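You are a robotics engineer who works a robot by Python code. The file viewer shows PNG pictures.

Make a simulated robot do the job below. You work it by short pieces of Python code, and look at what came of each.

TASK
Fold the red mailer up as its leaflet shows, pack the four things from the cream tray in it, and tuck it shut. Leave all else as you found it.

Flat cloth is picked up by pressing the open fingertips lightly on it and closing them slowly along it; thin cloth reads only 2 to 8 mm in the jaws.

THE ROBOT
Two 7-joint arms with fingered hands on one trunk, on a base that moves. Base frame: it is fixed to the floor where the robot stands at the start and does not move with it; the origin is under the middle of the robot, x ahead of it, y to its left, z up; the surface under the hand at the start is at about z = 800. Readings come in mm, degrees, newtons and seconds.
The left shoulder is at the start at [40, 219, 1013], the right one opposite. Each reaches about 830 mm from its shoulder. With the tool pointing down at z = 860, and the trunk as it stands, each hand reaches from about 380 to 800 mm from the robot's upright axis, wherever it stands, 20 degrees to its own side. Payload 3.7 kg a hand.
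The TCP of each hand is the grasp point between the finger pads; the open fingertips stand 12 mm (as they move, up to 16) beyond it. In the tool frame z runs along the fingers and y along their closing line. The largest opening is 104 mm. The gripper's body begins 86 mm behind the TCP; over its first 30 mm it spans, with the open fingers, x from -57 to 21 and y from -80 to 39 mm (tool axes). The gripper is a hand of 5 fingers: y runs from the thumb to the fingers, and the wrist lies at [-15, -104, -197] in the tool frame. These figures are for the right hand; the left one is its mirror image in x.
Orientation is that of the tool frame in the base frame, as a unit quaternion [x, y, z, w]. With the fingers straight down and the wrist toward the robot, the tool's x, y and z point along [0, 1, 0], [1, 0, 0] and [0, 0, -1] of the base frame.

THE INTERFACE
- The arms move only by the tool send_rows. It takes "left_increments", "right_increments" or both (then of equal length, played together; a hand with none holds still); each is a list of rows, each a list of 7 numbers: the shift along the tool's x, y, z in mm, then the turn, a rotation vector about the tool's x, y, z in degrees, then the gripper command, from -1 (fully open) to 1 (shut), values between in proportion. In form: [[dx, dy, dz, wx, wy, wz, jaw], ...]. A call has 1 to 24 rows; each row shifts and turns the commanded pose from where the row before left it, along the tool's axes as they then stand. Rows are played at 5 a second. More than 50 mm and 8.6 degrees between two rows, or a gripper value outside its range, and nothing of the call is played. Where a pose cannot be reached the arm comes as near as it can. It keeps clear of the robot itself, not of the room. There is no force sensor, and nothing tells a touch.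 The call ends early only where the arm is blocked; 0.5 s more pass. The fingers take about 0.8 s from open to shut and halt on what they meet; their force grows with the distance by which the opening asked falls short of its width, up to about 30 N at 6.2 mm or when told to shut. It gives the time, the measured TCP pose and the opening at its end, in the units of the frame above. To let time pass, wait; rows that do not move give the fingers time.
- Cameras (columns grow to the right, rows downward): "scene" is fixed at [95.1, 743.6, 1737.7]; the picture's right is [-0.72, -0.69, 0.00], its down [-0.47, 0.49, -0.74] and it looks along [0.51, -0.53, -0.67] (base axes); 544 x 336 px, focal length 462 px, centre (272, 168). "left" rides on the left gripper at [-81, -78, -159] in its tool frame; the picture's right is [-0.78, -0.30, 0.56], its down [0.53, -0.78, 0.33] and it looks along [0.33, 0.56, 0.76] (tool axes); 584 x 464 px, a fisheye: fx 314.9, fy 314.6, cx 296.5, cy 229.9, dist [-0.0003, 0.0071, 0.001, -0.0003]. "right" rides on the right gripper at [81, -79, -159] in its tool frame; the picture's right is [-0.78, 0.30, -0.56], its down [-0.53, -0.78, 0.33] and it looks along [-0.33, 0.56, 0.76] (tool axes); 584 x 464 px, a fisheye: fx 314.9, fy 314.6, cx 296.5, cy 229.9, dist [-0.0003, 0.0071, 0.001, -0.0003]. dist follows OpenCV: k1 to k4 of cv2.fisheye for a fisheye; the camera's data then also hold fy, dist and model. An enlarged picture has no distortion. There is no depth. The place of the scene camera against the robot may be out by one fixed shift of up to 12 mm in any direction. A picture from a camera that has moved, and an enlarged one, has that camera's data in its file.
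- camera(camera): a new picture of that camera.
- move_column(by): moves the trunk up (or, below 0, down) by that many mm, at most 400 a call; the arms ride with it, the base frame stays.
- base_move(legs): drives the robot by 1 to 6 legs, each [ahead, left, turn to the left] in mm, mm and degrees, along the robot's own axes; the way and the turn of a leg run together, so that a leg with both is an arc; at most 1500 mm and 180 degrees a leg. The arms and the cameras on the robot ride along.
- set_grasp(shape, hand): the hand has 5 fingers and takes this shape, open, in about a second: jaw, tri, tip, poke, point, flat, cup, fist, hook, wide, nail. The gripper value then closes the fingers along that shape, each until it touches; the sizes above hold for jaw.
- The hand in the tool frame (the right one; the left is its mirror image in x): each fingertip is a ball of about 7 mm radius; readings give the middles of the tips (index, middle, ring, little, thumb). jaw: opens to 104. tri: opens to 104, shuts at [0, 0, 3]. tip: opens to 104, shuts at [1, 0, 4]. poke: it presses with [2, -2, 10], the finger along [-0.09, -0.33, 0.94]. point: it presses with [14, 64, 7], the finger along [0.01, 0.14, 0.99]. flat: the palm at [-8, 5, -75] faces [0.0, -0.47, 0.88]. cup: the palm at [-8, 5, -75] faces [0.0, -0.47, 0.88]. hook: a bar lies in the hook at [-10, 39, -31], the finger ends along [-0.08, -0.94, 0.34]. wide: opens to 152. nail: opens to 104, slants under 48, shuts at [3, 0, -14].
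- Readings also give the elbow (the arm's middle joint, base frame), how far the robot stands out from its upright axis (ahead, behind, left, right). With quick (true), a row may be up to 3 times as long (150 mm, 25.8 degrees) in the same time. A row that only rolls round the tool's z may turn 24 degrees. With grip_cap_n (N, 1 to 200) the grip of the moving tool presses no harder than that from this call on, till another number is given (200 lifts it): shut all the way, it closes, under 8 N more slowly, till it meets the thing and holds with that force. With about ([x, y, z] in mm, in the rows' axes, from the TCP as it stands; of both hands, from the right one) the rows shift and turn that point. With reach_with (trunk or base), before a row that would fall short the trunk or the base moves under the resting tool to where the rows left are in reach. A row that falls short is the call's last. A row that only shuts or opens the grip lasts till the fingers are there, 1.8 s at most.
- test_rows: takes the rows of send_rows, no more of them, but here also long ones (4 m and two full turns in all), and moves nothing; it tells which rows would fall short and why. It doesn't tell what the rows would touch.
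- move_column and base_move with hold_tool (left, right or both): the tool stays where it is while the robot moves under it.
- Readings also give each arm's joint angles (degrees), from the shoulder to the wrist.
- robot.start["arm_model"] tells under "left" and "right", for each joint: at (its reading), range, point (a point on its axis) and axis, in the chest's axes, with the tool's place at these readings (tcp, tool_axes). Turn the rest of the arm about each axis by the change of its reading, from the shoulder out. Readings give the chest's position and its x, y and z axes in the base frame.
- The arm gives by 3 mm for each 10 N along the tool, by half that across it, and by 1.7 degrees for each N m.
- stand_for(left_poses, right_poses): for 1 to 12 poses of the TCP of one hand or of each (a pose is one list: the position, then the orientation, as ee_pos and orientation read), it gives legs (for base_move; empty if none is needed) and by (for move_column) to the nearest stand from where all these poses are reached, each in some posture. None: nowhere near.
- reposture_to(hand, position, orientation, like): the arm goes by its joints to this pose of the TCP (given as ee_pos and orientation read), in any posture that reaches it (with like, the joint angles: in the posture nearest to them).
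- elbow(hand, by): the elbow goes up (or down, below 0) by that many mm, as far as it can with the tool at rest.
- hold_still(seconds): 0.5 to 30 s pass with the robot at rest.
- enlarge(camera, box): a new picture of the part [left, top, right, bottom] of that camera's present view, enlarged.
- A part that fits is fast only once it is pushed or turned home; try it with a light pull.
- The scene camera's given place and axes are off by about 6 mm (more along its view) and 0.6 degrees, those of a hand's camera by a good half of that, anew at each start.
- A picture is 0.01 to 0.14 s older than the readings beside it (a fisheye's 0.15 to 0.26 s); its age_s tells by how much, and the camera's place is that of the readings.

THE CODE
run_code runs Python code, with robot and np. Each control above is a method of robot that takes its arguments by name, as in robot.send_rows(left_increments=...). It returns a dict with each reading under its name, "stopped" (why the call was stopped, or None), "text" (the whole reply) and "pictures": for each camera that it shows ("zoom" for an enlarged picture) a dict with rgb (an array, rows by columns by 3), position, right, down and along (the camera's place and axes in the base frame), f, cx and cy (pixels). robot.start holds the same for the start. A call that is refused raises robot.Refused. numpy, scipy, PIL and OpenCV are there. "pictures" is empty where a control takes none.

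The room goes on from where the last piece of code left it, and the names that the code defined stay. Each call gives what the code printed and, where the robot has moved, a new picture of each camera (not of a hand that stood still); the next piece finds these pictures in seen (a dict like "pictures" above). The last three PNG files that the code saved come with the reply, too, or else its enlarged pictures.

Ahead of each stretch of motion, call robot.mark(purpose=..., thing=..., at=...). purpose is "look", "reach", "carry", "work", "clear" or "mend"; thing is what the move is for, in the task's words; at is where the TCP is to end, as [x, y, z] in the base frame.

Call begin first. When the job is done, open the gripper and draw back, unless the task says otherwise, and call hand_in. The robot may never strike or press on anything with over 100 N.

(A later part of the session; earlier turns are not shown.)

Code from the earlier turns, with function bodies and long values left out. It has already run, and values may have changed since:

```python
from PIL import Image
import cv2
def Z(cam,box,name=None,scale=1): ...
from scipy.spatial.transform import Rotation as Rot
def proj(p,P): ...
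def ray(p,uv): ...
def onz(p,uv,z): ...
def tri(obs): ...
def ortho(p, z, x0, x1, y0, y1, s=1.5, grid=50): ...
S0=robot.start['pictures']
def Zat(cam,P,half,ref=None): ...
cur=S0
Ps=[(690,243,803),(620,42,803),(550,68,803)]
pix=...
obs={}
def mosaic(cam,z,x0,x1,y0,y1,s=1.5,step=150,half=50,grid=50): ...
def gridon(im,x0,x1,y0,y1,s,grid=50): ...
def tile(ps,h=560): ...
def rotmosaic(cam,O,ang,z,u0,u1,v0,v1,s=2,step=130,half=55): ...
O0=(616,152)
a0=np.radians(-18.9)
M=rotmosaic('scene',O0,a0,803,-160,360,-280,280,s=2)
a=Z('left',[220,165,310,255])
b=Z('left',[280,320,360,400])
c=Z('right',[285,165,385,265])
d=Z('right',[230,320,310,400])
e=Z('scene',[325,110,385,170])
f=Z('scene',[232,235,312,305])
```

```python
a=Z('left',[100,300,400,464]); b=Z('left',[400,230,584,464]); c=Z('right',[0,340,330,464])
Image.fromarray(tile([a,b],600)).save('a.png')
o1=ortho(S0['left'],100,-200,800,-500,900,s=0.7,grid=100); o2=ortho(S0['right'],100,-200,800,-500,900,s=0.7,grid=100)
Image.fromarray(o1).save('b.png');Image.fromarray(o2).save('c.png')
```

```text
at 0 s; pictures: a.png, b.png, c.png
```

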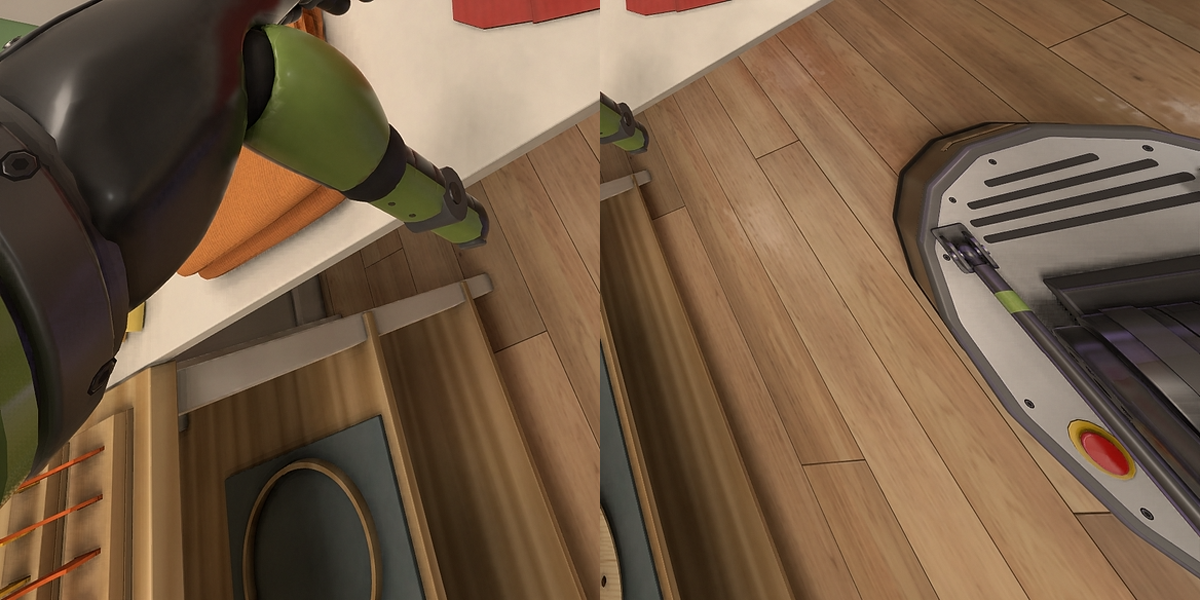

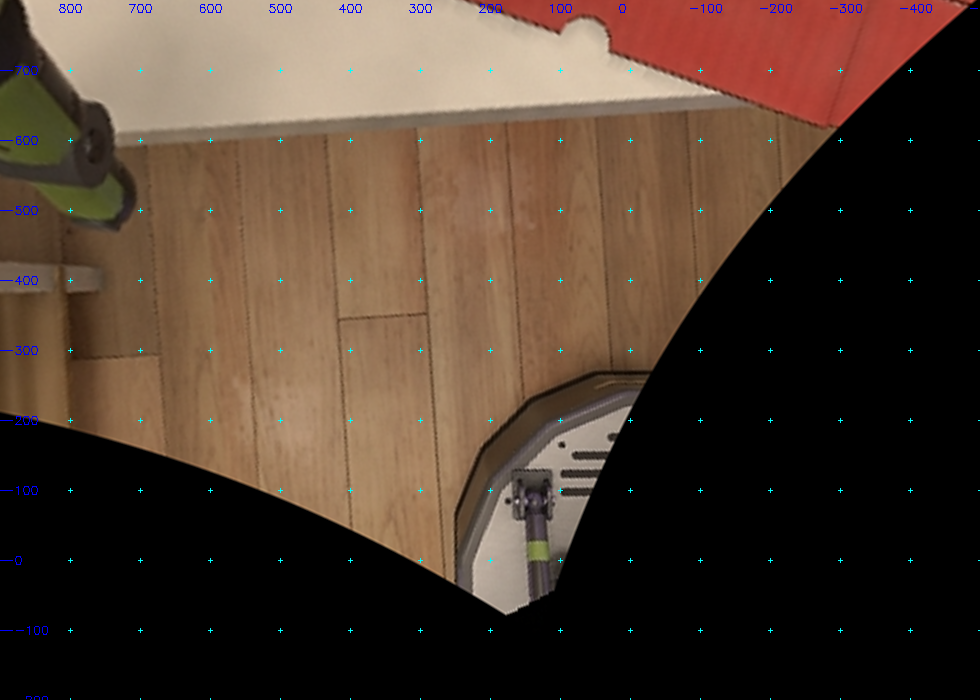

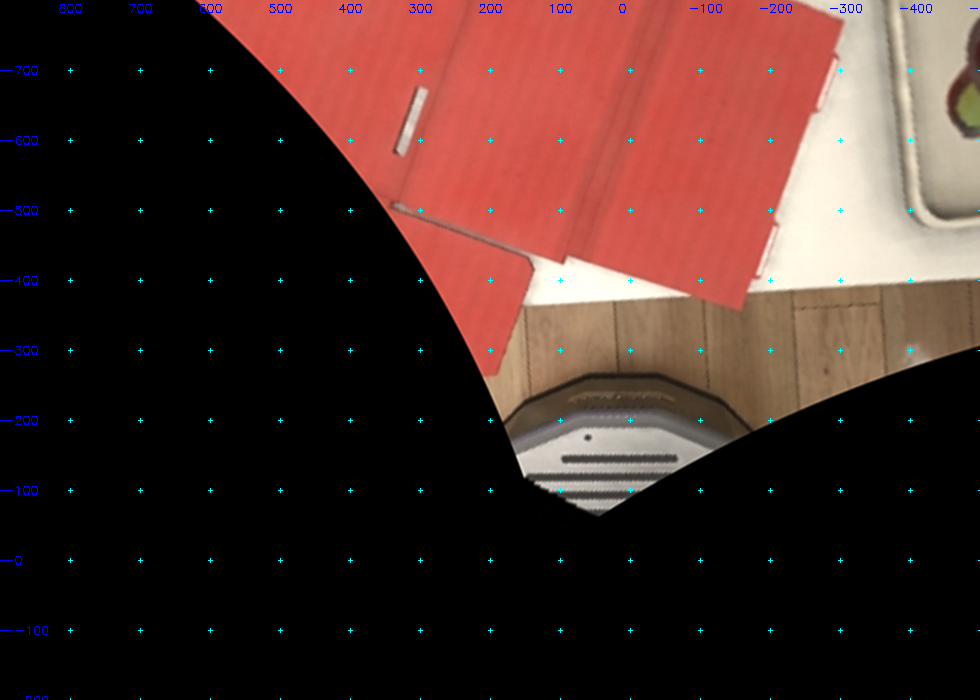

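```python
from scipy.spatial.transform import Slerp
from scipy.optimize import least_squares
np.set_printoptions(precision=1,suppress=True,linewidth=160)
AM=robot.start['arm_model']
last=dict(robot.start)
def meas(h,r=None):
    r=r or last
    return np.array(r[h+'_ee_pos'],float),Rot.from_quat(r[h+'_orientation'])
def fk(h,q):
    m=AM[h]; R=np.eye(3); t=np.zeros(3); pts=[]
    for i in range(7):
        p=np.array(m['point'][i]); a=np.array(m['axis'][i]); a=a/np.linalg.norm(a)
        pts.append(R@p+t)
        Ri=Rot.from_rotvec(a*np.radians(q[i]-m['at'][i])).as_matrix()
        t=R@(p-Ri@p)+t; R=R@Ri
    return R@np.array(m['tcp'])+t,R@np.array(m['tool_axes']).T,np.array(pts)
def ik(h,P,Rm,chest,q0=None,tries=1,margin=3):
    cp,ch=chest; C=Rot.from_euler('z',ch,degrees=True).as_matrix()
    Pc=C.T@(np.array(P)-cp); Rc=C.T@Rm.as_matrix(); rg=np.array(AM[h]['range'])
    best=None
    q0=np.array(q0 if q0 is not None else last[h+'_joint angles'],float)
    for k in range(tries):
        qs=q0 if k==0 else np.random.uniform(rg[:,0]+margin,rg[:,1]-margin)
        qs=np.clip(qs,rg[:,0]+margin+.01,rg[:,1]-margin-.01)
        def f(q):
            p,R,_=fk(h,q); return np.r_[p-Pc,Rot.from_matrix(R@Rc.T).as_rotvec()*200,(q-qs)*0.01]
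        s=least_squares(f,qs,bounds=(rg[:,0]+margin,rg[:,1]-margin),max_nfev=60)
        e=np.linalg.norm(s.fun[:6])
        if best is None or e<best[0]-0.3: best=(e,s.x)
        if e<1: break
    e,q=best; pts=fk(h,q)[2]@C.T+cp
    return e,q,pts
R0=Rot.from_matrix(np.array([[0,1,0],[1,0,0],[0,0,-1]]).T)
def ori(yaw,pitch=0,roll=0):
    # yaw: heading of tool y (world). pitch>0: fingers tip toward +y (wrist lower). roll>0: fingers tip toward tool +x
    return Rot.from_euler('z',yaw,degrees=True)*R0*Rot.from_euler('x',-pitch,degrees=True)*Rot.from_euler('y',roll,degrees=True)
print(ori(0,30).as_matrix().T*10, ori(0,0,30).as_matrix().T*10)
cmd={h:[*meas(h),-1.0] for h in ('left','right')}
def interp(start,wps,v=35,w=7.5):
    # wps: (pos,rot,jaw[,n]) ; returns list of poses
    out=[]; p,R,j=start
    for wp in wps:
        p2=np.array(wp[0],float) if wp[0] is not None else p; R2=wp[1] if wp[1] is not None else R; j2=wp[2] if len(wp)>2 and wp[2] is not None else j
        d=np.linalg.norm(p2-p); rv=(R.inv()*R2).as_rotvec(); a=np.degrees(np.linalg.norm(rv))
        n=max(1,int(np.ceil(max(d/v,a/w)-1e-6)))
        if len(wp)>3: n=max(wp[3],int(np.ceil(max(d/48,a/8.4))))
        for k in range(1,n+1):
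            t=k/n; out.append((p+(p2-p)*t,R*Rot.from_rotvec(rv*t),j+(j2-j)*t))
        p,R,j=p2,R2,j2
    return out
def torows(start,poses):
    p,R,_=start; rows=[]
    for p2,R2,j in poses:
        rows.append([float(x) for x in np.r_[R.inv().apply(p2-p),np.degrees((R.inv()*R2).as_rotvec()),np.clip(j,-1,1)]]); p,R=p2,R2
    return rows
def stretch(start,poses,n):
    if len(poses)==n: return poses
    al=[tuple(start)]+list(poses); out=[]
    for k in range(1,n+1):
        s=k*len(poses)/n; i=min(int(s),len(poses)-1); t=s-i; a,b=al[i],al[i+1]
        out.append((a[0]+(b[0]-a[0])*t,a[1]*Rot.from_rotvec((a[1].inv()*b[1]).as_rotvec()*t),a[2]+(b[2]-a[2])*t))
    return out
def rep(hs=('left','right')):
    for h in hs:
        p,R=meas(h); print(h,'tcp',p,'err',p-cmd[h][0],'rot',np.degrees((R*cmd[h][1].inv()).as_rotvec()),'w',last[h+'_grip_width'],'q',np.round(last[h+'_joint angles']).astype(int),'elb',np.round(last[h+'_elbow']).astype(int))
def upd(r):
    for k,v_ in r.items():
        if k!='pictures': last[k]=v_
    if r.get('stopped'): print('STOPPED',r['stopped'])
    return r
def plan(L=None,Rr=None,v=35,w=7.5):
    P={}
    if L: P['left']=interp(cmd['left'],L,v,w)
    if Rr: P['right']=interp(cmd['right'],Rr,v,w)
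    n=max(len(x) for x in P.values())
    return {h:stretch(cmd[h],x,n) for h,x in P.items()},n
def test(L=None,Rr=None,v=45,w=8.4):
    P,n=plan(L,Rr,v,w)
    if n>24:
        idx=np.unique(np.round(np.linspace(0,n-1,24)).astype(int)); P={h:[x[i] for i in idx] for h,x in P.items()}
    r=robot.test_rows(**{h+'_increments':torows(cmd[h],x) for h,x in P.items()}); print(r['text']); return r
def go(L=None,Rr=None,v=35,w=7.5,quiet=False,**kw):
    P,n=plan(L,Rr,v,w); nc=int(np.ceil(n/24)); sz=int(np.ceil(n/nc))
    for i in range(0,n,sz):
        seg={h:x[i:i+sz] for h,x in P.items()}
        r=upd(robot.send_rows(**{h+'_increments':torows(cmd[h],x) for h,x in seg.items()},**kw))
        for h,x in seg.items(): cmd[h]=list(x[-1])
        bad=r.get('stopped') or any(np.linalg.norm(meas(h)[0]-cmd[h][0])>12 for h in seg)
        if bad:
            print(r['text']); break
    if not quiet: rep(P.keys())
    return r
def sync(*hs):
    for h in hs or ('left','right'): cmd[h]=[*meas(h),cmd[h][2]]
def tips(h,r=None):
    r=r or last; p,R=meas(h,r); return p+R.apply(np.array(r[h+'_fingertips']))
print(tips('left'),tips('right'))
for cam,box,n in [('scene',[325,110,385,170],'a'),('scene',[232,235,312,305],'b')]:
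    p=Z(cam,box); im=cv2.resize(p['rgb'],None,fx=2,fy=2,interpolation=cv2.INTER_CUBIC)
    for h in('left','right'):
        for t in tips(h):
            uv=proj(p,t)*2; rad=7*p['f']*2/np.linalg.norm(t-p['position']); cv2.circle(im,tuple(int(x) for x in uv),int(rad),(0,255,255),1)
    Image.fromarray(im).save(n+'.png')
ims=[]
for h,box in [('left',[220,165,310,255]),('left',[280,320,360,400]),('right',[285,165,385,265]),('right',[230,320,310,400])]:
    p=Z(h,box); im=p['rgb'].copy()
    for t in tips(h):
        uv=proj(p,t); rad=7*p['f']/np.linalg.norm(t-p['position']); cv2.circle(im,tuple(int(x) for x in uv),int(rad),(0,255,255),1)
    ims.append(im)
Image.fromarray(np.vstack([tile(ims[:2],500),tile(ims[2:],500)])).save('c.png')
```

```text
[[ 0.  10.   0. ]
 [ 8.7  0.   5. ]
 [ 5.   0.  -8.7]] [[ 0.   8.7  5. ]
 [10.   0.   0. ]
 [ 0.   5.  -8.7]]
[[521.2 328.3 941.3]
 [521.9 345.8 940.4]
 [522.1 362.6 945.3]
 [520.3 377.7 963.2]
 [403.5 335.  942.6]] [[ 654.7 -101.5  920.9]
 [ 655.9 -118.4  919.3]
 [ 655.8 -135.2  924.4]
 [ 654.  -150.2  943.5]
 [ 538.3 -108.1  922.2]]
at 0 s; pictures: a.png, b.png, c.png
```

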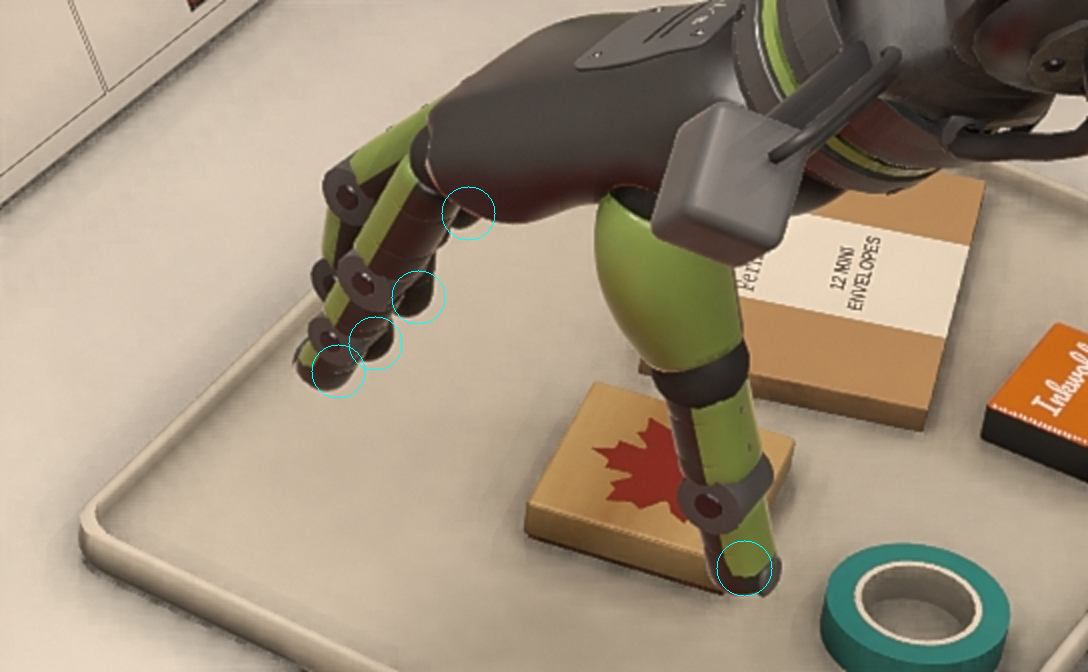

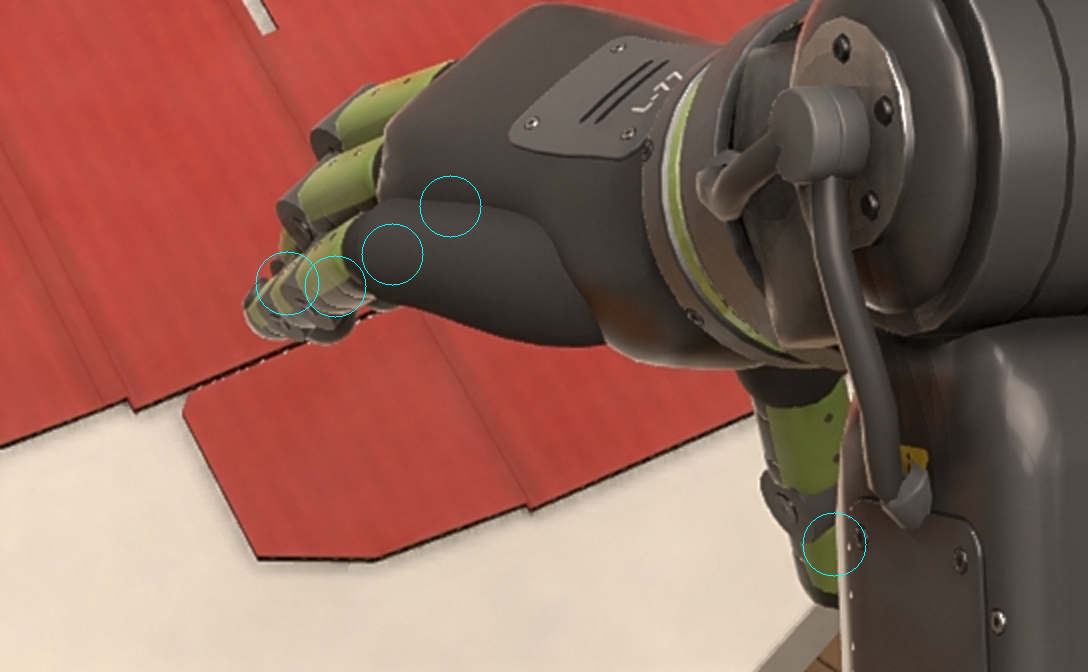

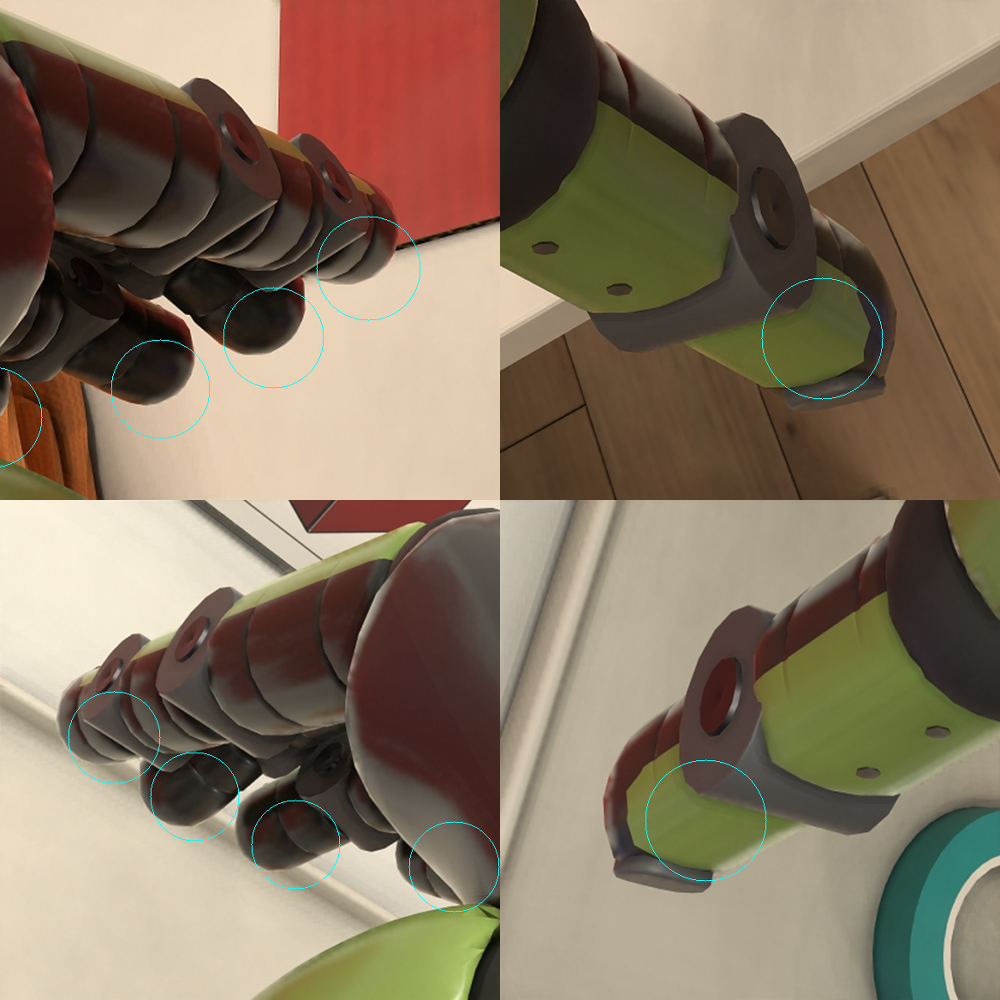

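```python
class Frame:
    def __init__(s,x,y,z,yaw): s.o=np.array([x,y,z],float); s.yaw=yaw; s.R=Rot.from_euler('z',yaw,degrees=True)
    def w(s,p): return s.o+s.R.apply(np.array(p,float))
    def b(s,P): return s.R.inv().apply(np.array(P,float)-s.o)
    def ori(s,yaw,pitch=0,roll=0): return ori(s.yaw+yaw,pitch,roll)
TH=np.array([0,-59,2.])
def at(F,p,R,off): return F.w(p)-R.apply(off)
Bt=Frame(573,175,803,4.2)
for stand in [((36,120,1011),4),((80,140,1011),4),((60,140,1100),4)]:
    print(stand); ch=(np.array(stand[0],float),stand[1])
    for nm,h,p,o,off in [('hold','left',(10,90,10),(-70,0,0),(0,0,0)),('front','right',(-135,-40,-10),(30,50,0),TH),('front2','right',(-30,-40,60),(30,10,0),TH),
      ('scoopB','right',(105,-174,6),(90,45,0),TH),('pushB','right',(80,-100,60),(110,45,0),TH),('scoopL','left',(0,260,6),(-90,45,0),TH),('scoopR','right',(0,-260,6),(90,45,0),TH),
      ('pinchL','left',(0,105,50),(-90,0,0),(0,0,0)),('pinchR','right',(0,-105,50),(90,0,0),(0,0,0)),('lidtop','right',(90,-40,260),(40,50,0),(0,0,0))]:
        R=Bt.ori(*o); e,q,pts=ik(h,at(Bt,p,R,np.array(off)),R,ch,tries=3); print('  ',nm,round(e,1),q.round(),'elbow',pts[3].round())
O0=(614.7,156); a0=np.radians(-19.3)
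M=rotmosaic('scene',O0,a0,803,-160,360,-280,280,s=3)
M=gridon(M,-160,360,-280,280,3,grid=20)
Image.fromarray(M[:,:900]).save('a.png');Image.fromarray(M[:,780:]).save('b.png')
```

```text
((36, 120, 1011), 4)
   hold 0.0 [ 61.  26. -39.  81.  75. -87. -31.] elbow [311. 486. 884.]
   front 0.0 [  73.   42. -104.  136.  -27.  -67.   97.] elbow [ 341. -276.  934.]
   front2 0.0 [  78.   23.  -67.   96. -128.   72. -141.] elbow [ 390. -184.  958.]
   scoopB 18.4 [  83.   13. -122.    8. -156.  -92. -102.] elbow [ 402. -131.  965.]
   pushB 31.5 [  89.    6. -121.    8. -160. -102.  -99.] elbow [407. -88. 994.]
   scoopL 0.0 [  54.   27.   -1.   49.  103. -108.  -77.] elbow [290. 499. 861.]
   scoopR 0.0 [  96.   42. -127.   54. -161.  -82. -112.] elbow [ 348. -282. 1025.]
   pinchL 0.0 [  67.   23.  -36.   72.   84. -100.  -51.] elbow [330. 473. 911.]
   pinchR 0.0 [ 110.   28. -118.   71.  147.  -59.  -66.] elbow [ 374. -209. 1100.]
   lidtop 0.0 [  79.   32.  -55.   93. -126.   36. -156.] elbow [ 373. -234.  969.]
((80, 140, 1011), 4)
   hold 0.0 [ 57.  29. -40.  94.  75. -86. -22.] elbow [339. 520. 871.]
   front 15.2 [ 28.  43. -64. 141. -29. -53.  67.] elbow [ 270. -269.  798.]
   front2 0.0 [  77.   29.  -66.  109. -129.   76. -135.] elbow [ 424. -193.  954.]
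   scoopB 0.0 [  88.   25. -120.   31. -161.  -86. -106.] elbow [ 435. -177.  993.]
   pushB 0.8 [  88.    7. -120.    8. -161. -109.  -99.] elbow [451. -75. 992.]
   scoopL 0.0 [  42.   29.    1.   69.  109. -104.  -68.] elbow [293. 526. 818.]
   scoopR 0.0 [ 103.   51. -134.   69. -161.  -78. -116.] elbow [ 359. -298. 1046.]
   pinchL 0.0 [ 62.  26. -35.  87.  85. -99. -41.] elbow [358. 506. 890.]
   pinchR 0.0 [  56.   15.  -20.   86.   71. -112.  -44.] elbow [ 406. -132.  857.]
   lidtop 0.0 [  76.   39.  -52.  105. -129.   40. -150.] elbow [ 399. -244.  961.]
((60, 140, 1100), 4)
   hold 0.0 [ 50.  27. -44.  86.  71. -77. -31.] elbow [304. 510. 929.]
   front 0.0 [ 42.  46. -91. 130. 132.  56. -86.] elbow [ 287. -280.  927.]
   front2 0.0 [  69.   29.  -72.  104. -138.   65. -136.] elbow [ 391. -196. 1002.]
   scoopB 17.4 [  75.   15. -128.    8. -151.  -92. -111.] elbow [ 415. -121. 1010.]
   pushB 22.7 [  81.    6. -138.    8. -146. -104. -109.] elbow [ 425.  -77. 1038.]
   scoopL 0.0 [  42.   25.   -0.   53.  102. -105.  -85.] elbow [281. 507. 901.]
   scoopR 0.0 [  85.   43. -127.   51. -161.  -84. -122.] elbow [ 368. -265. 1068.]
   pinchL 0.0 [ 55.  25. -39.  80.  80. -91. -51.] elbow [323. 500. 947.]
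   pinchR 0.0 [  47.    6.   -9.   80. -127.  112.  119.] elbow [358. -89. 898.]
   lidtop 0.0 [  68.   40.  -58.  103. -139.   28. -147.] elbow [ 365. -251. 1014.]
at 0 s; pictures: a.png, b.png
```

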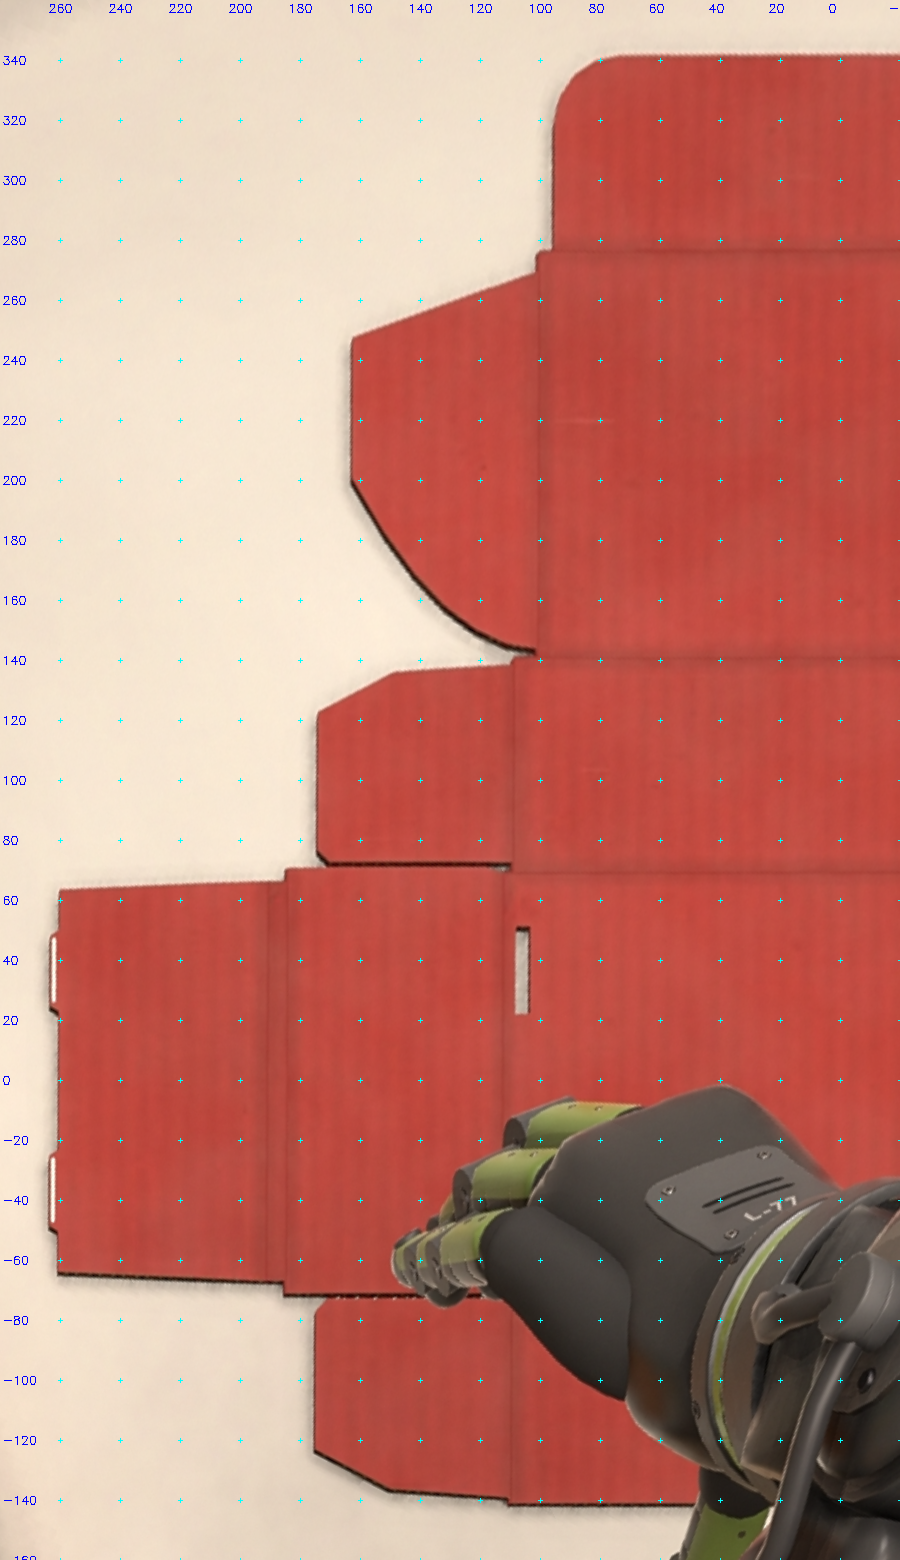

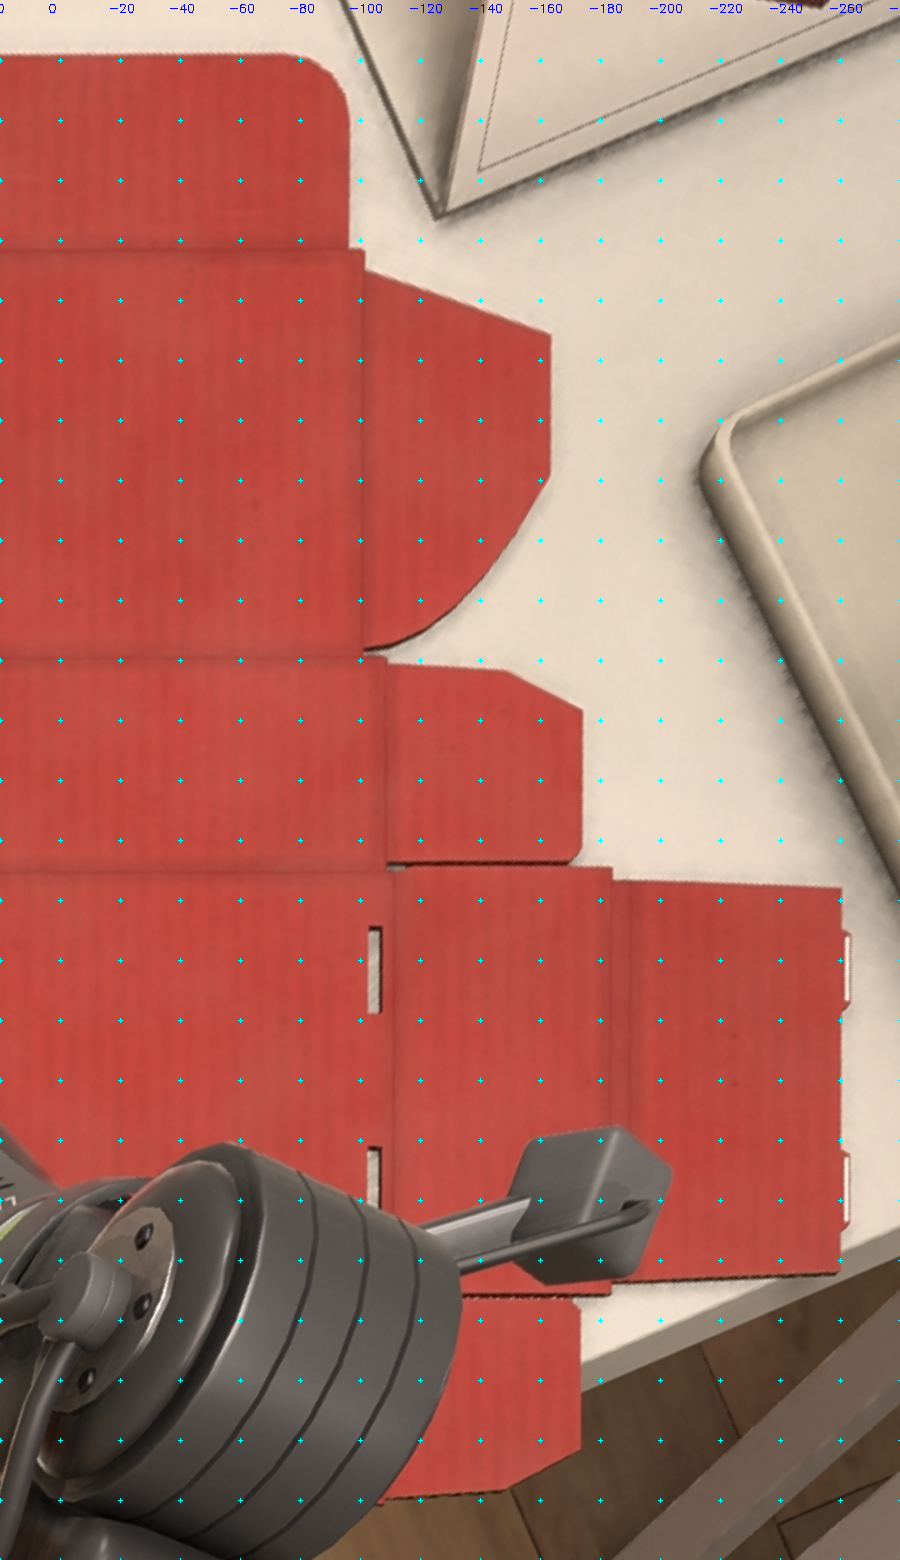

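```python
VIEWS=[]  # (cam, pic, tcp, rot, tag)
def keep(tag,pics,r=None):
    for c,p in pics.items():
        if c in('left','right'): VIEWS.append(dict(cam=c,p=p,tcp=meas(c,r)[0],R=meas(c,r)[1],tag=tag))
        elif c=='scene': VIEWS.append(dict(cam=c,p=p,tag=tag))
keep('flat0',S0)
# keep sharp tiles of this view for calibration
def tiles_of(cam,pts,half,tag):
    for P in pts:
        uv=proj(cur[cam],P); H,W=cur[cam]['rgb'].shape[:2]
        if 15<uv[0]<W-15 and 15<uv[1]<H-15:
            p=Zat(cam,P,half); d=dict(cam=cam,p=p,tag=tag,zoom=True)
            if cam!='scene': d.update(tcp=meas(cam)[0],R=meas(cam)[1])
            VIEWS.append(d)
B0=Frame(614.7,156,803,-19.3)
CP=[B0.w((u,v,0)) for u,v in [(0,200),(0,-200),(-90,100),(-90,-100),(110,130),(110,-130),(260,110),(260,-110)]]
for c in('scene','left','right'): tiles_of(c,CP,55 if c=='scene' else 80,'flat0')
robot.mark(purpose='reach',thing='red mailer',at=[673,59,924])
r=upd(robot.base_move(legs=[[72,122,4]])); print(r['text']); sync()
```

```text
t: 1.9
left_ee_pos: [505.1, 492.5, 945.1]
left_orientation: [0.682, 0.731, -0.002, 0.001]
left_grip_width: 103.4
left_shape: jaw
left_fingertips: [[-6.5, 58.2, 3.5], [11.0, 58.9, 4.4], [27.8, 59.1, -0.5], [42.9, 57.2, -18.4], [0.0, -59.5, 2.2]]
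left_joint angles: [61.2, 61.6, -25.4, 114.0, 66.9, -101.6, 33.8]
left_elbow: [220.6, 631.5, 951.4]
right_ee_pos: [669.4, 58.4, 924.6]
right_orientation: [0.683, 0.731, -0.001, 0.0]
right_grip_width: 103.6
right_shape: jaw
right_fingertips: [[6.2, 57.8, 3.3], [-10.7, 59.0, 4.9], [-27.5, 58.9, -0.1], [-42.6, 57.1, -19.2], [-0.4, -58.6, 2.0]]
right_joint angles: [87.0, 26.0, -64.5, 85.9, -125.7, 92.0, -128.9]
right_elbow: [424.0, -193.7, 1008.5]
trunk travel left (down, up): [-250.0, 221.0]
robot x, y, heading: [66.8, 127.1, 3.8]
stands out: [673.0, 419.0, 573.0, 418.0]
chest position: [69.6, 126.7, 1012.1]
chest axes: [[0.9977, 0.0684, -0.0018], [-0.0684, 0.9977, -0.0009], [0.0017, 0.001, 1.0]]
at 2 s; pictures: scene, right, left, 134_zoom.png, 135_zoom.png, 136_zoom.png
```

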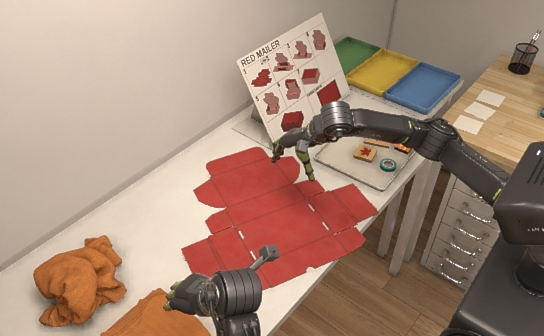

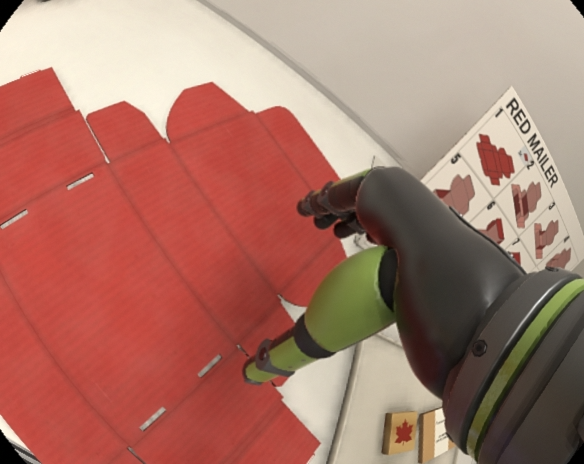

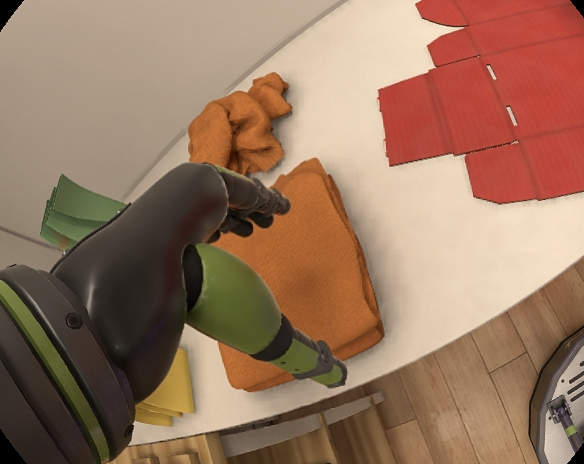

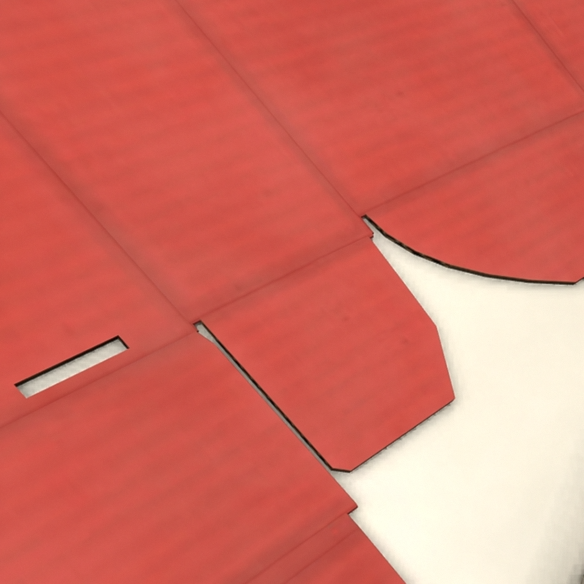

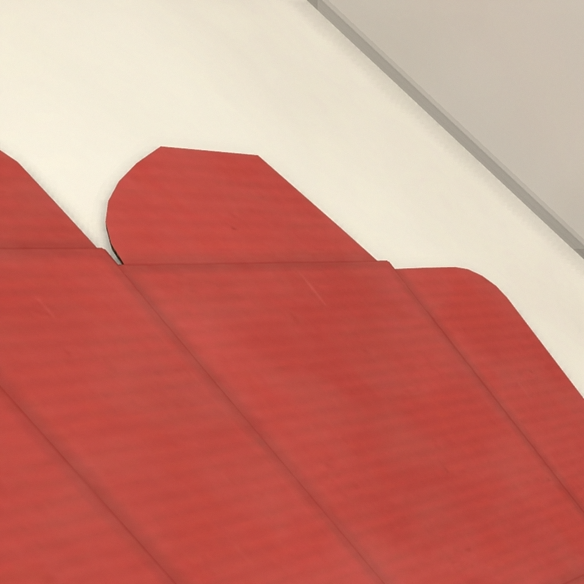

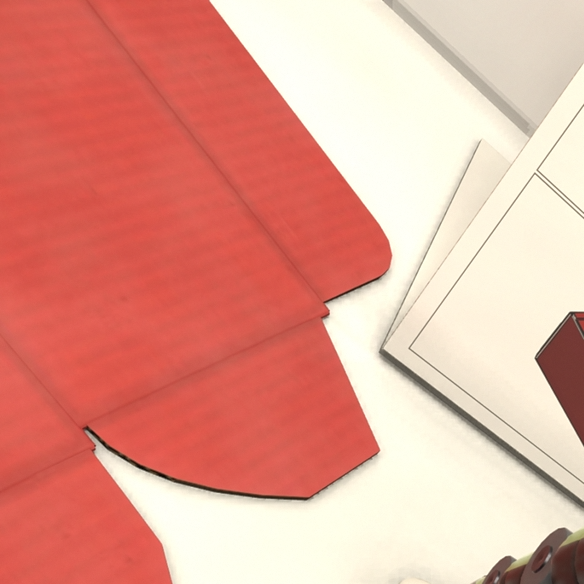

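```python
cur=dict(seen); keep('flat0',{k:v for k,v in seen.items()})
for c in('scene','left','right'): tiles_of(c,CP,55 if c=='scene' else 80,'flat0')
HU,HV=69.7,111.3
def mir(poly,su,sv): return [(su*u,sv*v) for u,v in poly]
PAN={}
PAN['floor']=(None,None,None,[(-HU,-HV),(-HU,HV),(HU,HV),(HU,-HV)])
notch=[(-141.2+11*np.sin(a),11*np.cos(a)) for a in np.linspace(0,np.pi,7)]
PAN['F']=('floor',(-HU,0),(0,1),[(-HU,-109),(-HU,109),(-141.2,109)]+notch+[(-141.2,-109)])
PAN['B']=('floor',(HU,0),(0,-1),[(HU,-109),(HU,109),(141.2,109),(141.2,-109)])
PAN['lid']=('B',(141.2,0),(0,-1),[(141.2,-100.7),(141.2,100.7),(276.5,100.7),(276.5,-100.7)])
arc=[(319.5+22*np.sin(a),74+22*np.cos(a)) for a in np.linspace(0,np.pi/2,5)]
PAN['tuck']=('lid',(276.5,0),(0,-1),[(276.5,-96),(276.5,96)]+arc+mir(arc[::-1],1,-1))
ear=[(72.8,109),(72.8,170.5),(76.5,174.3),(123,174.3),(136,148.5),(138.7,109)]
dust=[(143.8,100.7),(144.5,108),(149,120),(157.5,133),(171,146),(185,155),(200,163),(247.7,163),(269.7,100.7)]
for s,n in((1,'L'),(-1,'R')):
    PAN['eF'+n]=('F',(0,s*109),(s,0),mir(ear,-1,s))
    PAN['eB'+n]=('B',(0,s*109),(s,0),mir(ear,1,s))
    PAN['d'+n]=('lid',(0,s*100.7),(s,0),mir(dust,1,s))
    PAN['o'+n]=('floor',(0,s*HV),(s,0),mir([(-71,HV),(-71,184.3),(71,184.3),(71,HV)],1,s))
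    PAN['s'+n]=('o'+n,(0,s*184.3),(s,0),mir([(-66.7,184.3),(-66.7,190),(66.7,190),(66.7,184.3)],1,s))
    PAN['i'+n]=('s'+n,(0,s*190),(s,0),mir([(-66.7,190),(-64,260.5),(-51,260.5),(-49,263.5),(-24,263.5),(-22,260.5),(22,260.5),(24,263.5),(49,263.5),(51,260.5),(64,260.5),(66.7,190)],1,s))
SC=[1.0]
def ptf(F,ang):
    T={}
    for k,(par,hp,ax,poly) in PAN.items():
        if par is None: T[k]=(F.R.as_matrix(),F.o); continue
        Rp,tp=T[par]; Ri=Rot.from_rotvec(np.radians(ang.get(k,0))*np.array([ax[0],ax[1],0.])).as_matrix(); h=np.array([hp[0],hp[1],0.])*SC[0]
        T[k]=(Rp@Ri,Rp@(h-Ri@h)+tp)
    return T
def pw(T,k,pts):
    pts=np.array(pts,float)
    if pts.shape[-1]==2: pts=np.concatenate([pts,np.zeros(pts.shape[:-1]+(1,))],-1)
    return (pts*np.array([SC[0],SC[0],1]))@T[k][0].T+T[k][1]
CAL={c:np.zeros(6) for c in('scene','left','right')}
def cal(p,cam,x=None):
    # offsets in the un-zoomed camera's own axes
    x=CAL[cam] if x is None else x
    A=p.get('A0'); 
    q=dict(p); q['position']=p['position']+A@x[:3]; Rr=Rot.from_rotvec(A@np.radians(x[3:])).as_matrix()
    for k in('right','down','along'): q[k]=Rr@p[k]
    return q
def axes(p): return np.stack([p['right'],p['down'],p['along']],1)
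# attach the parent camera's axes
lastA={}
for V in VIEWS:
    if not V.get('zoom'): lastA[V['cam']]=axes(V['p'])
    V['p']['A0']=lastA[V['cam']]
def draw(p,F,ang,sc=1,keys=None,col=(0,255,255),im=None):
    if im is None: im=cv2.resize(p['rgb'],None,fx=sc,fy=sc,interpolation=cv2.INTER_CUBIC)
    T=ptf(F,ang)
    for k in keys or PAN:
        poly=np.array(PAN[k][3]+PAN[k][3][:1]); pts=np.concatenate([np.linspace(a,b,8) for a,b in zip(poly[:-1],poly[1:])])
        uv=(proj(p,pw(T,k,pts))+0.0)*sc
        if np.abs(uv).max()<2e4: cv2.polylines(im,[np.round(uv*16).astype(np.int32)],False,col,1,cv2.LINE_AA,4)
    return im
def redness(rgb):
    f=rgb.astype(np.float32); return (f[...,0]-0.5*(f[...,1]+f[...,2]))/(f.sum(-1)/3+40)
# free outer edges for the flat fit
FE=[]
def addedge(k,a,b,n,outward): 
    for t in np.linspace(0.15,0.85,n): FE.append((k,np.array(a)*(1-t)+np.array(b)*t,np.array(outward,float)))
for s,n in((1,'L'),(-1,'R')):
    for su,w_ in((-1,'F'),(1,'B')):
        addedge('e'+w_+n,(su*78,s*174.3),(su*121,s*174.3),5,(0,s))
        addedge('e'+w_+n,(su*136,s*148.5),(su*138.7,s*109),3,(su,0))
        addedge('i'+n,(su*66.7,s*190),(su*64,s*260.5),5,(su,0))
    addedge('i'+n,(-20,s*260.5),(20,s*260.5),5,(0,s))
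    addedge('d'+n,(200,s*163),(247.7,s*163),5,(0,s))
    addedge('d'+n,(247.7,s*163),(269.7,s*100.7),5,(0.94,s*0.33))
    addedge('tuck',(280,s*96),(319,s*96),4,(0,s))
    addedge('tuck',(341.5,s*70),(341.5,0),4,(1,0))
    addedge('F',(-141.2,s*109),(-141.2,s*12),6,(-1,0))
from scipy.ndimage import map_coordinates
def measure(p,T,edges,rng=12):
    red=p.setdefault('red',None)
    red=redness(p['rgb']); H,W=red.shape; out=[]
    for k,a,o in edges:
        uv=proj(p,pw(T,k,[a,a+o*rng,a-o*rng,a+np.array([-o[1],o[0]])]))
        if not all(3<x<W-3 and 3<y<H-3 for x,y in uv): continue
        ts=np.linspace(0,1,97); L=uv[2]+(uv[1]-uv[2])*ts[:,None]
        val=map_coordinates(red,[L[:,1]-0.5,L[:,0]-0.5],order=1)
        if val[:4].min()<0.5 or val[-4:].max()>0.35: continue
        th=0.5*(np.median(val[:4])+0.12)
        i=np.argmax(val<th); t=(val[i-1]-th)/(val[i-1]-val[i]); q=L[i-1]+(L[i]-L[i-1])*t
        tg=uv[3]-uv[0]; nn=np.array([tg[1],-tg[0]]); nn/=np.linalg.norm(nn)
        out.append((k,a,q,nn,np.linalg.norm(pw(T,k,a)-p['position'])/p['f']))
    return out
x=np.zeros(5+18); x[:5]=[614.7,156,805,-19.3,1]
ZV=[V for V in VIEWS if V.get('zoom')]
sig=np.r_[[6,6,8,.45,.45,.45],[2.3]*3+[.25]*3,[2.3]*3+[.25]*3]
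ci={'scene':5,'left':11,'right':17}
for it,rng in enumerate([16,8,5]):
    SC[0]=x[4]; T=ptf(Frame(*x[:4]),{})
    OB=[(V,measure(cal(V['p'],V['cam'],x[ci[V['cam']]:][:6]),T,FE,rng)) for V in ZV]
    OB=[(V,np.array([o[1] for o in ob]),np.array([o[2] for o in ob]),np.array([o[3] for o in ob]),np.array([o[4] for o in ob])) for V,ob in OB if ob]
    def res(x):
        SC[0]=x[4]; T=ptf(Frame(*x[:4]),{}); r=[]
        for V,a,q,nn,k in OB:
            p=cal(V['p'],V['cam'],x[ci[V['cam']]:][:6]); r.append(((proj(p,pw(T,'floor',a))-q)*nn).sum(1)*k/1.0)
        return np.concatenate(r+[x[5:]/sig])
    s=least_squares(res,x,loss='soft_l1'); x=s.x
    print(len(s.fun),np.std(s.fun[:-18]).round(2),x[:4],round(x[4],4)); print(np.array2string(x[5:].reshape(3,6),precision=2))
print(np.sqrt(np.diag(np.linalg.inv(s.jac.T@s.jac)))[:5])
```

```text
617 1.86 [616.4 153.2 807.  -20.1] 0.9808
[[-6.78 -7.73 22.47 -0.22  0.47  0.57]
 [-2.02  0.74  3.51 -0.18  0.32  0.59]
 [ 0.7   1.57 -1.62 -0.02  0.15  0.08]]
694 0.48 [616.5 153.3 807.1 -20.3] 0.9802
[[-8.84 -8.27 23.35 -0.24  0.58  0.64]
 [-2.11  0.65  4.22 -0.11  0.34  0.65]
 [ 0.55  1.45 -1.96 -0.09  0.19  0.13]]
711 0.48 [616.4 153.3 807.2 -20.2] 0.9802
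[[-8.42 -8.33 23.3  -0.24  0.56  0.62]
 [-2.04  0.64  4.1  -0.13  0.33  0.64]
 [ 0.56  1.45 -1.94 -0.07  0.18  0.11]]
[2.4 2.1 2.7 0.1 0. ]
at 2 s; pictures: 151_zoom.png, 152_zoom.png, 153_zoom.png
```

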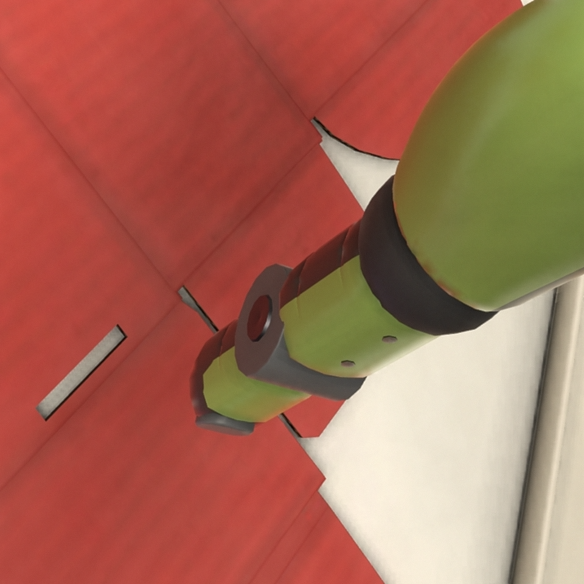

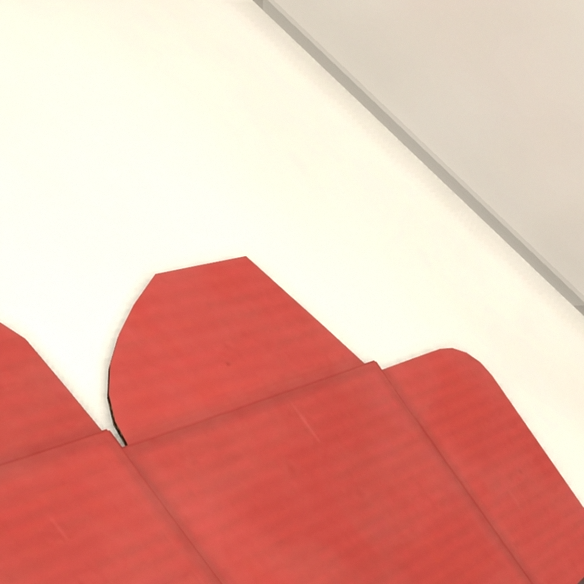

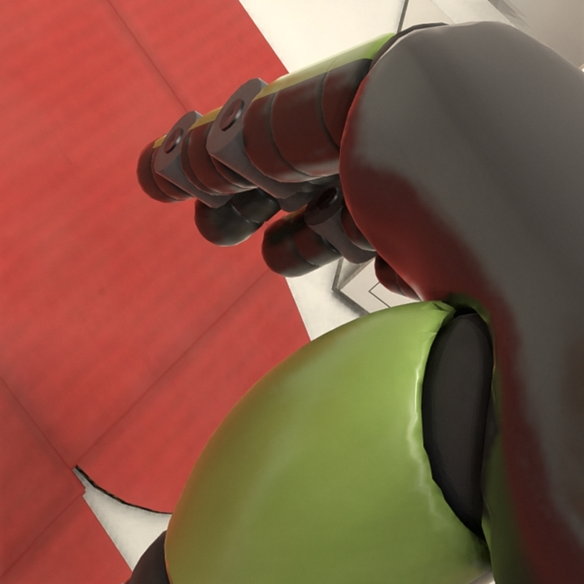

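```python
for c in ci: CAL[c]=x[ci[c]:][:6].copy()
SC[0]=x[4]; XB=x.copy(); B=Frame(*x[:4])
def fresh(pics):
    global cur
    cur=dict(cur); 
    for c,p in pics.items():
        if c in CAL: p['A0']=axes(p); cur[c]=p
fresh(seen)
def CZ(cam,box):
    p=Z(cam,box); p['A0']=axes(cur[cam]); return cal(p,cam)
def C(cam): return cal(cur[cam],cam)
def totool(h,P): p,R=meas(h); return R.inv().apply(np.array(P)-p)
def onplane(p,uv,P0,n):
    d=ray(p,uv); return p['position']+d*((np.array(P0)-p['position'])@n)/(d@n)
pr,Rr_=meas('right'); nx=Rr_.apply([1,0,0])
pc=CZ('right',[285,165,385,265]); pd=CZ('right',[230,320,310,400]); k=584/500
for nm,p,uv,xx in [('idx tip',pc,(95,220),6),('mid tip',pc,(185,285),-11),('ring tip',pc,(278,328),-27),('DIP',pc,(110,175),14),('PIP',pc,(192,137),16),('MCP',pc,(400,60),12),('th IP',pd,(218,195),11),('th MCP',pd,(470,100),5),('th tip',pd,(172,315),0),('nail a',pd,(115,370),7),('nail b',pd,(210,385),-6)]:
    print(nm,totool('right',onplane(p,np.array(uv)*k,pr+nx*xx,nx)))
im=ortho(C('scene'),805,400,800,-480,620,s=1.2); im2=ortho(C('left'),805,400,800,-480,620,s=1.2)
Image.fromarray(np.vstack([im,im2])).save('a.png')
Image.fromarray(CZ('scene',[262,95,362,195])['rgb']).resize((1088,672)).save('b.png')
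Image.fromarray(CZ('scene',[325,115,425,190])['rgb']).resize((1088,672)).save('c.png')
```

```text
idx tip [ 6.  66.2 11.4]
mid tip [-11.   63.4   8.1]
ring tip [-27.   63.8   3.7]
DIP [14.  59.8 -6. ]
PIP [ 16.   51.1 -30.6]
MCP [ 12.   45.9 -64.3]
th IP [ 11.  -50.5 -14.8]
th MCP [  5.  -40.5 -43. ]
th tip [  0.  -58.4   8.6]
nail a [  7.  -65.8   2.2]
nail b [ -6.  -63.2   6.8]
at 2 s; pictures: a.png, b.png, c.png
```

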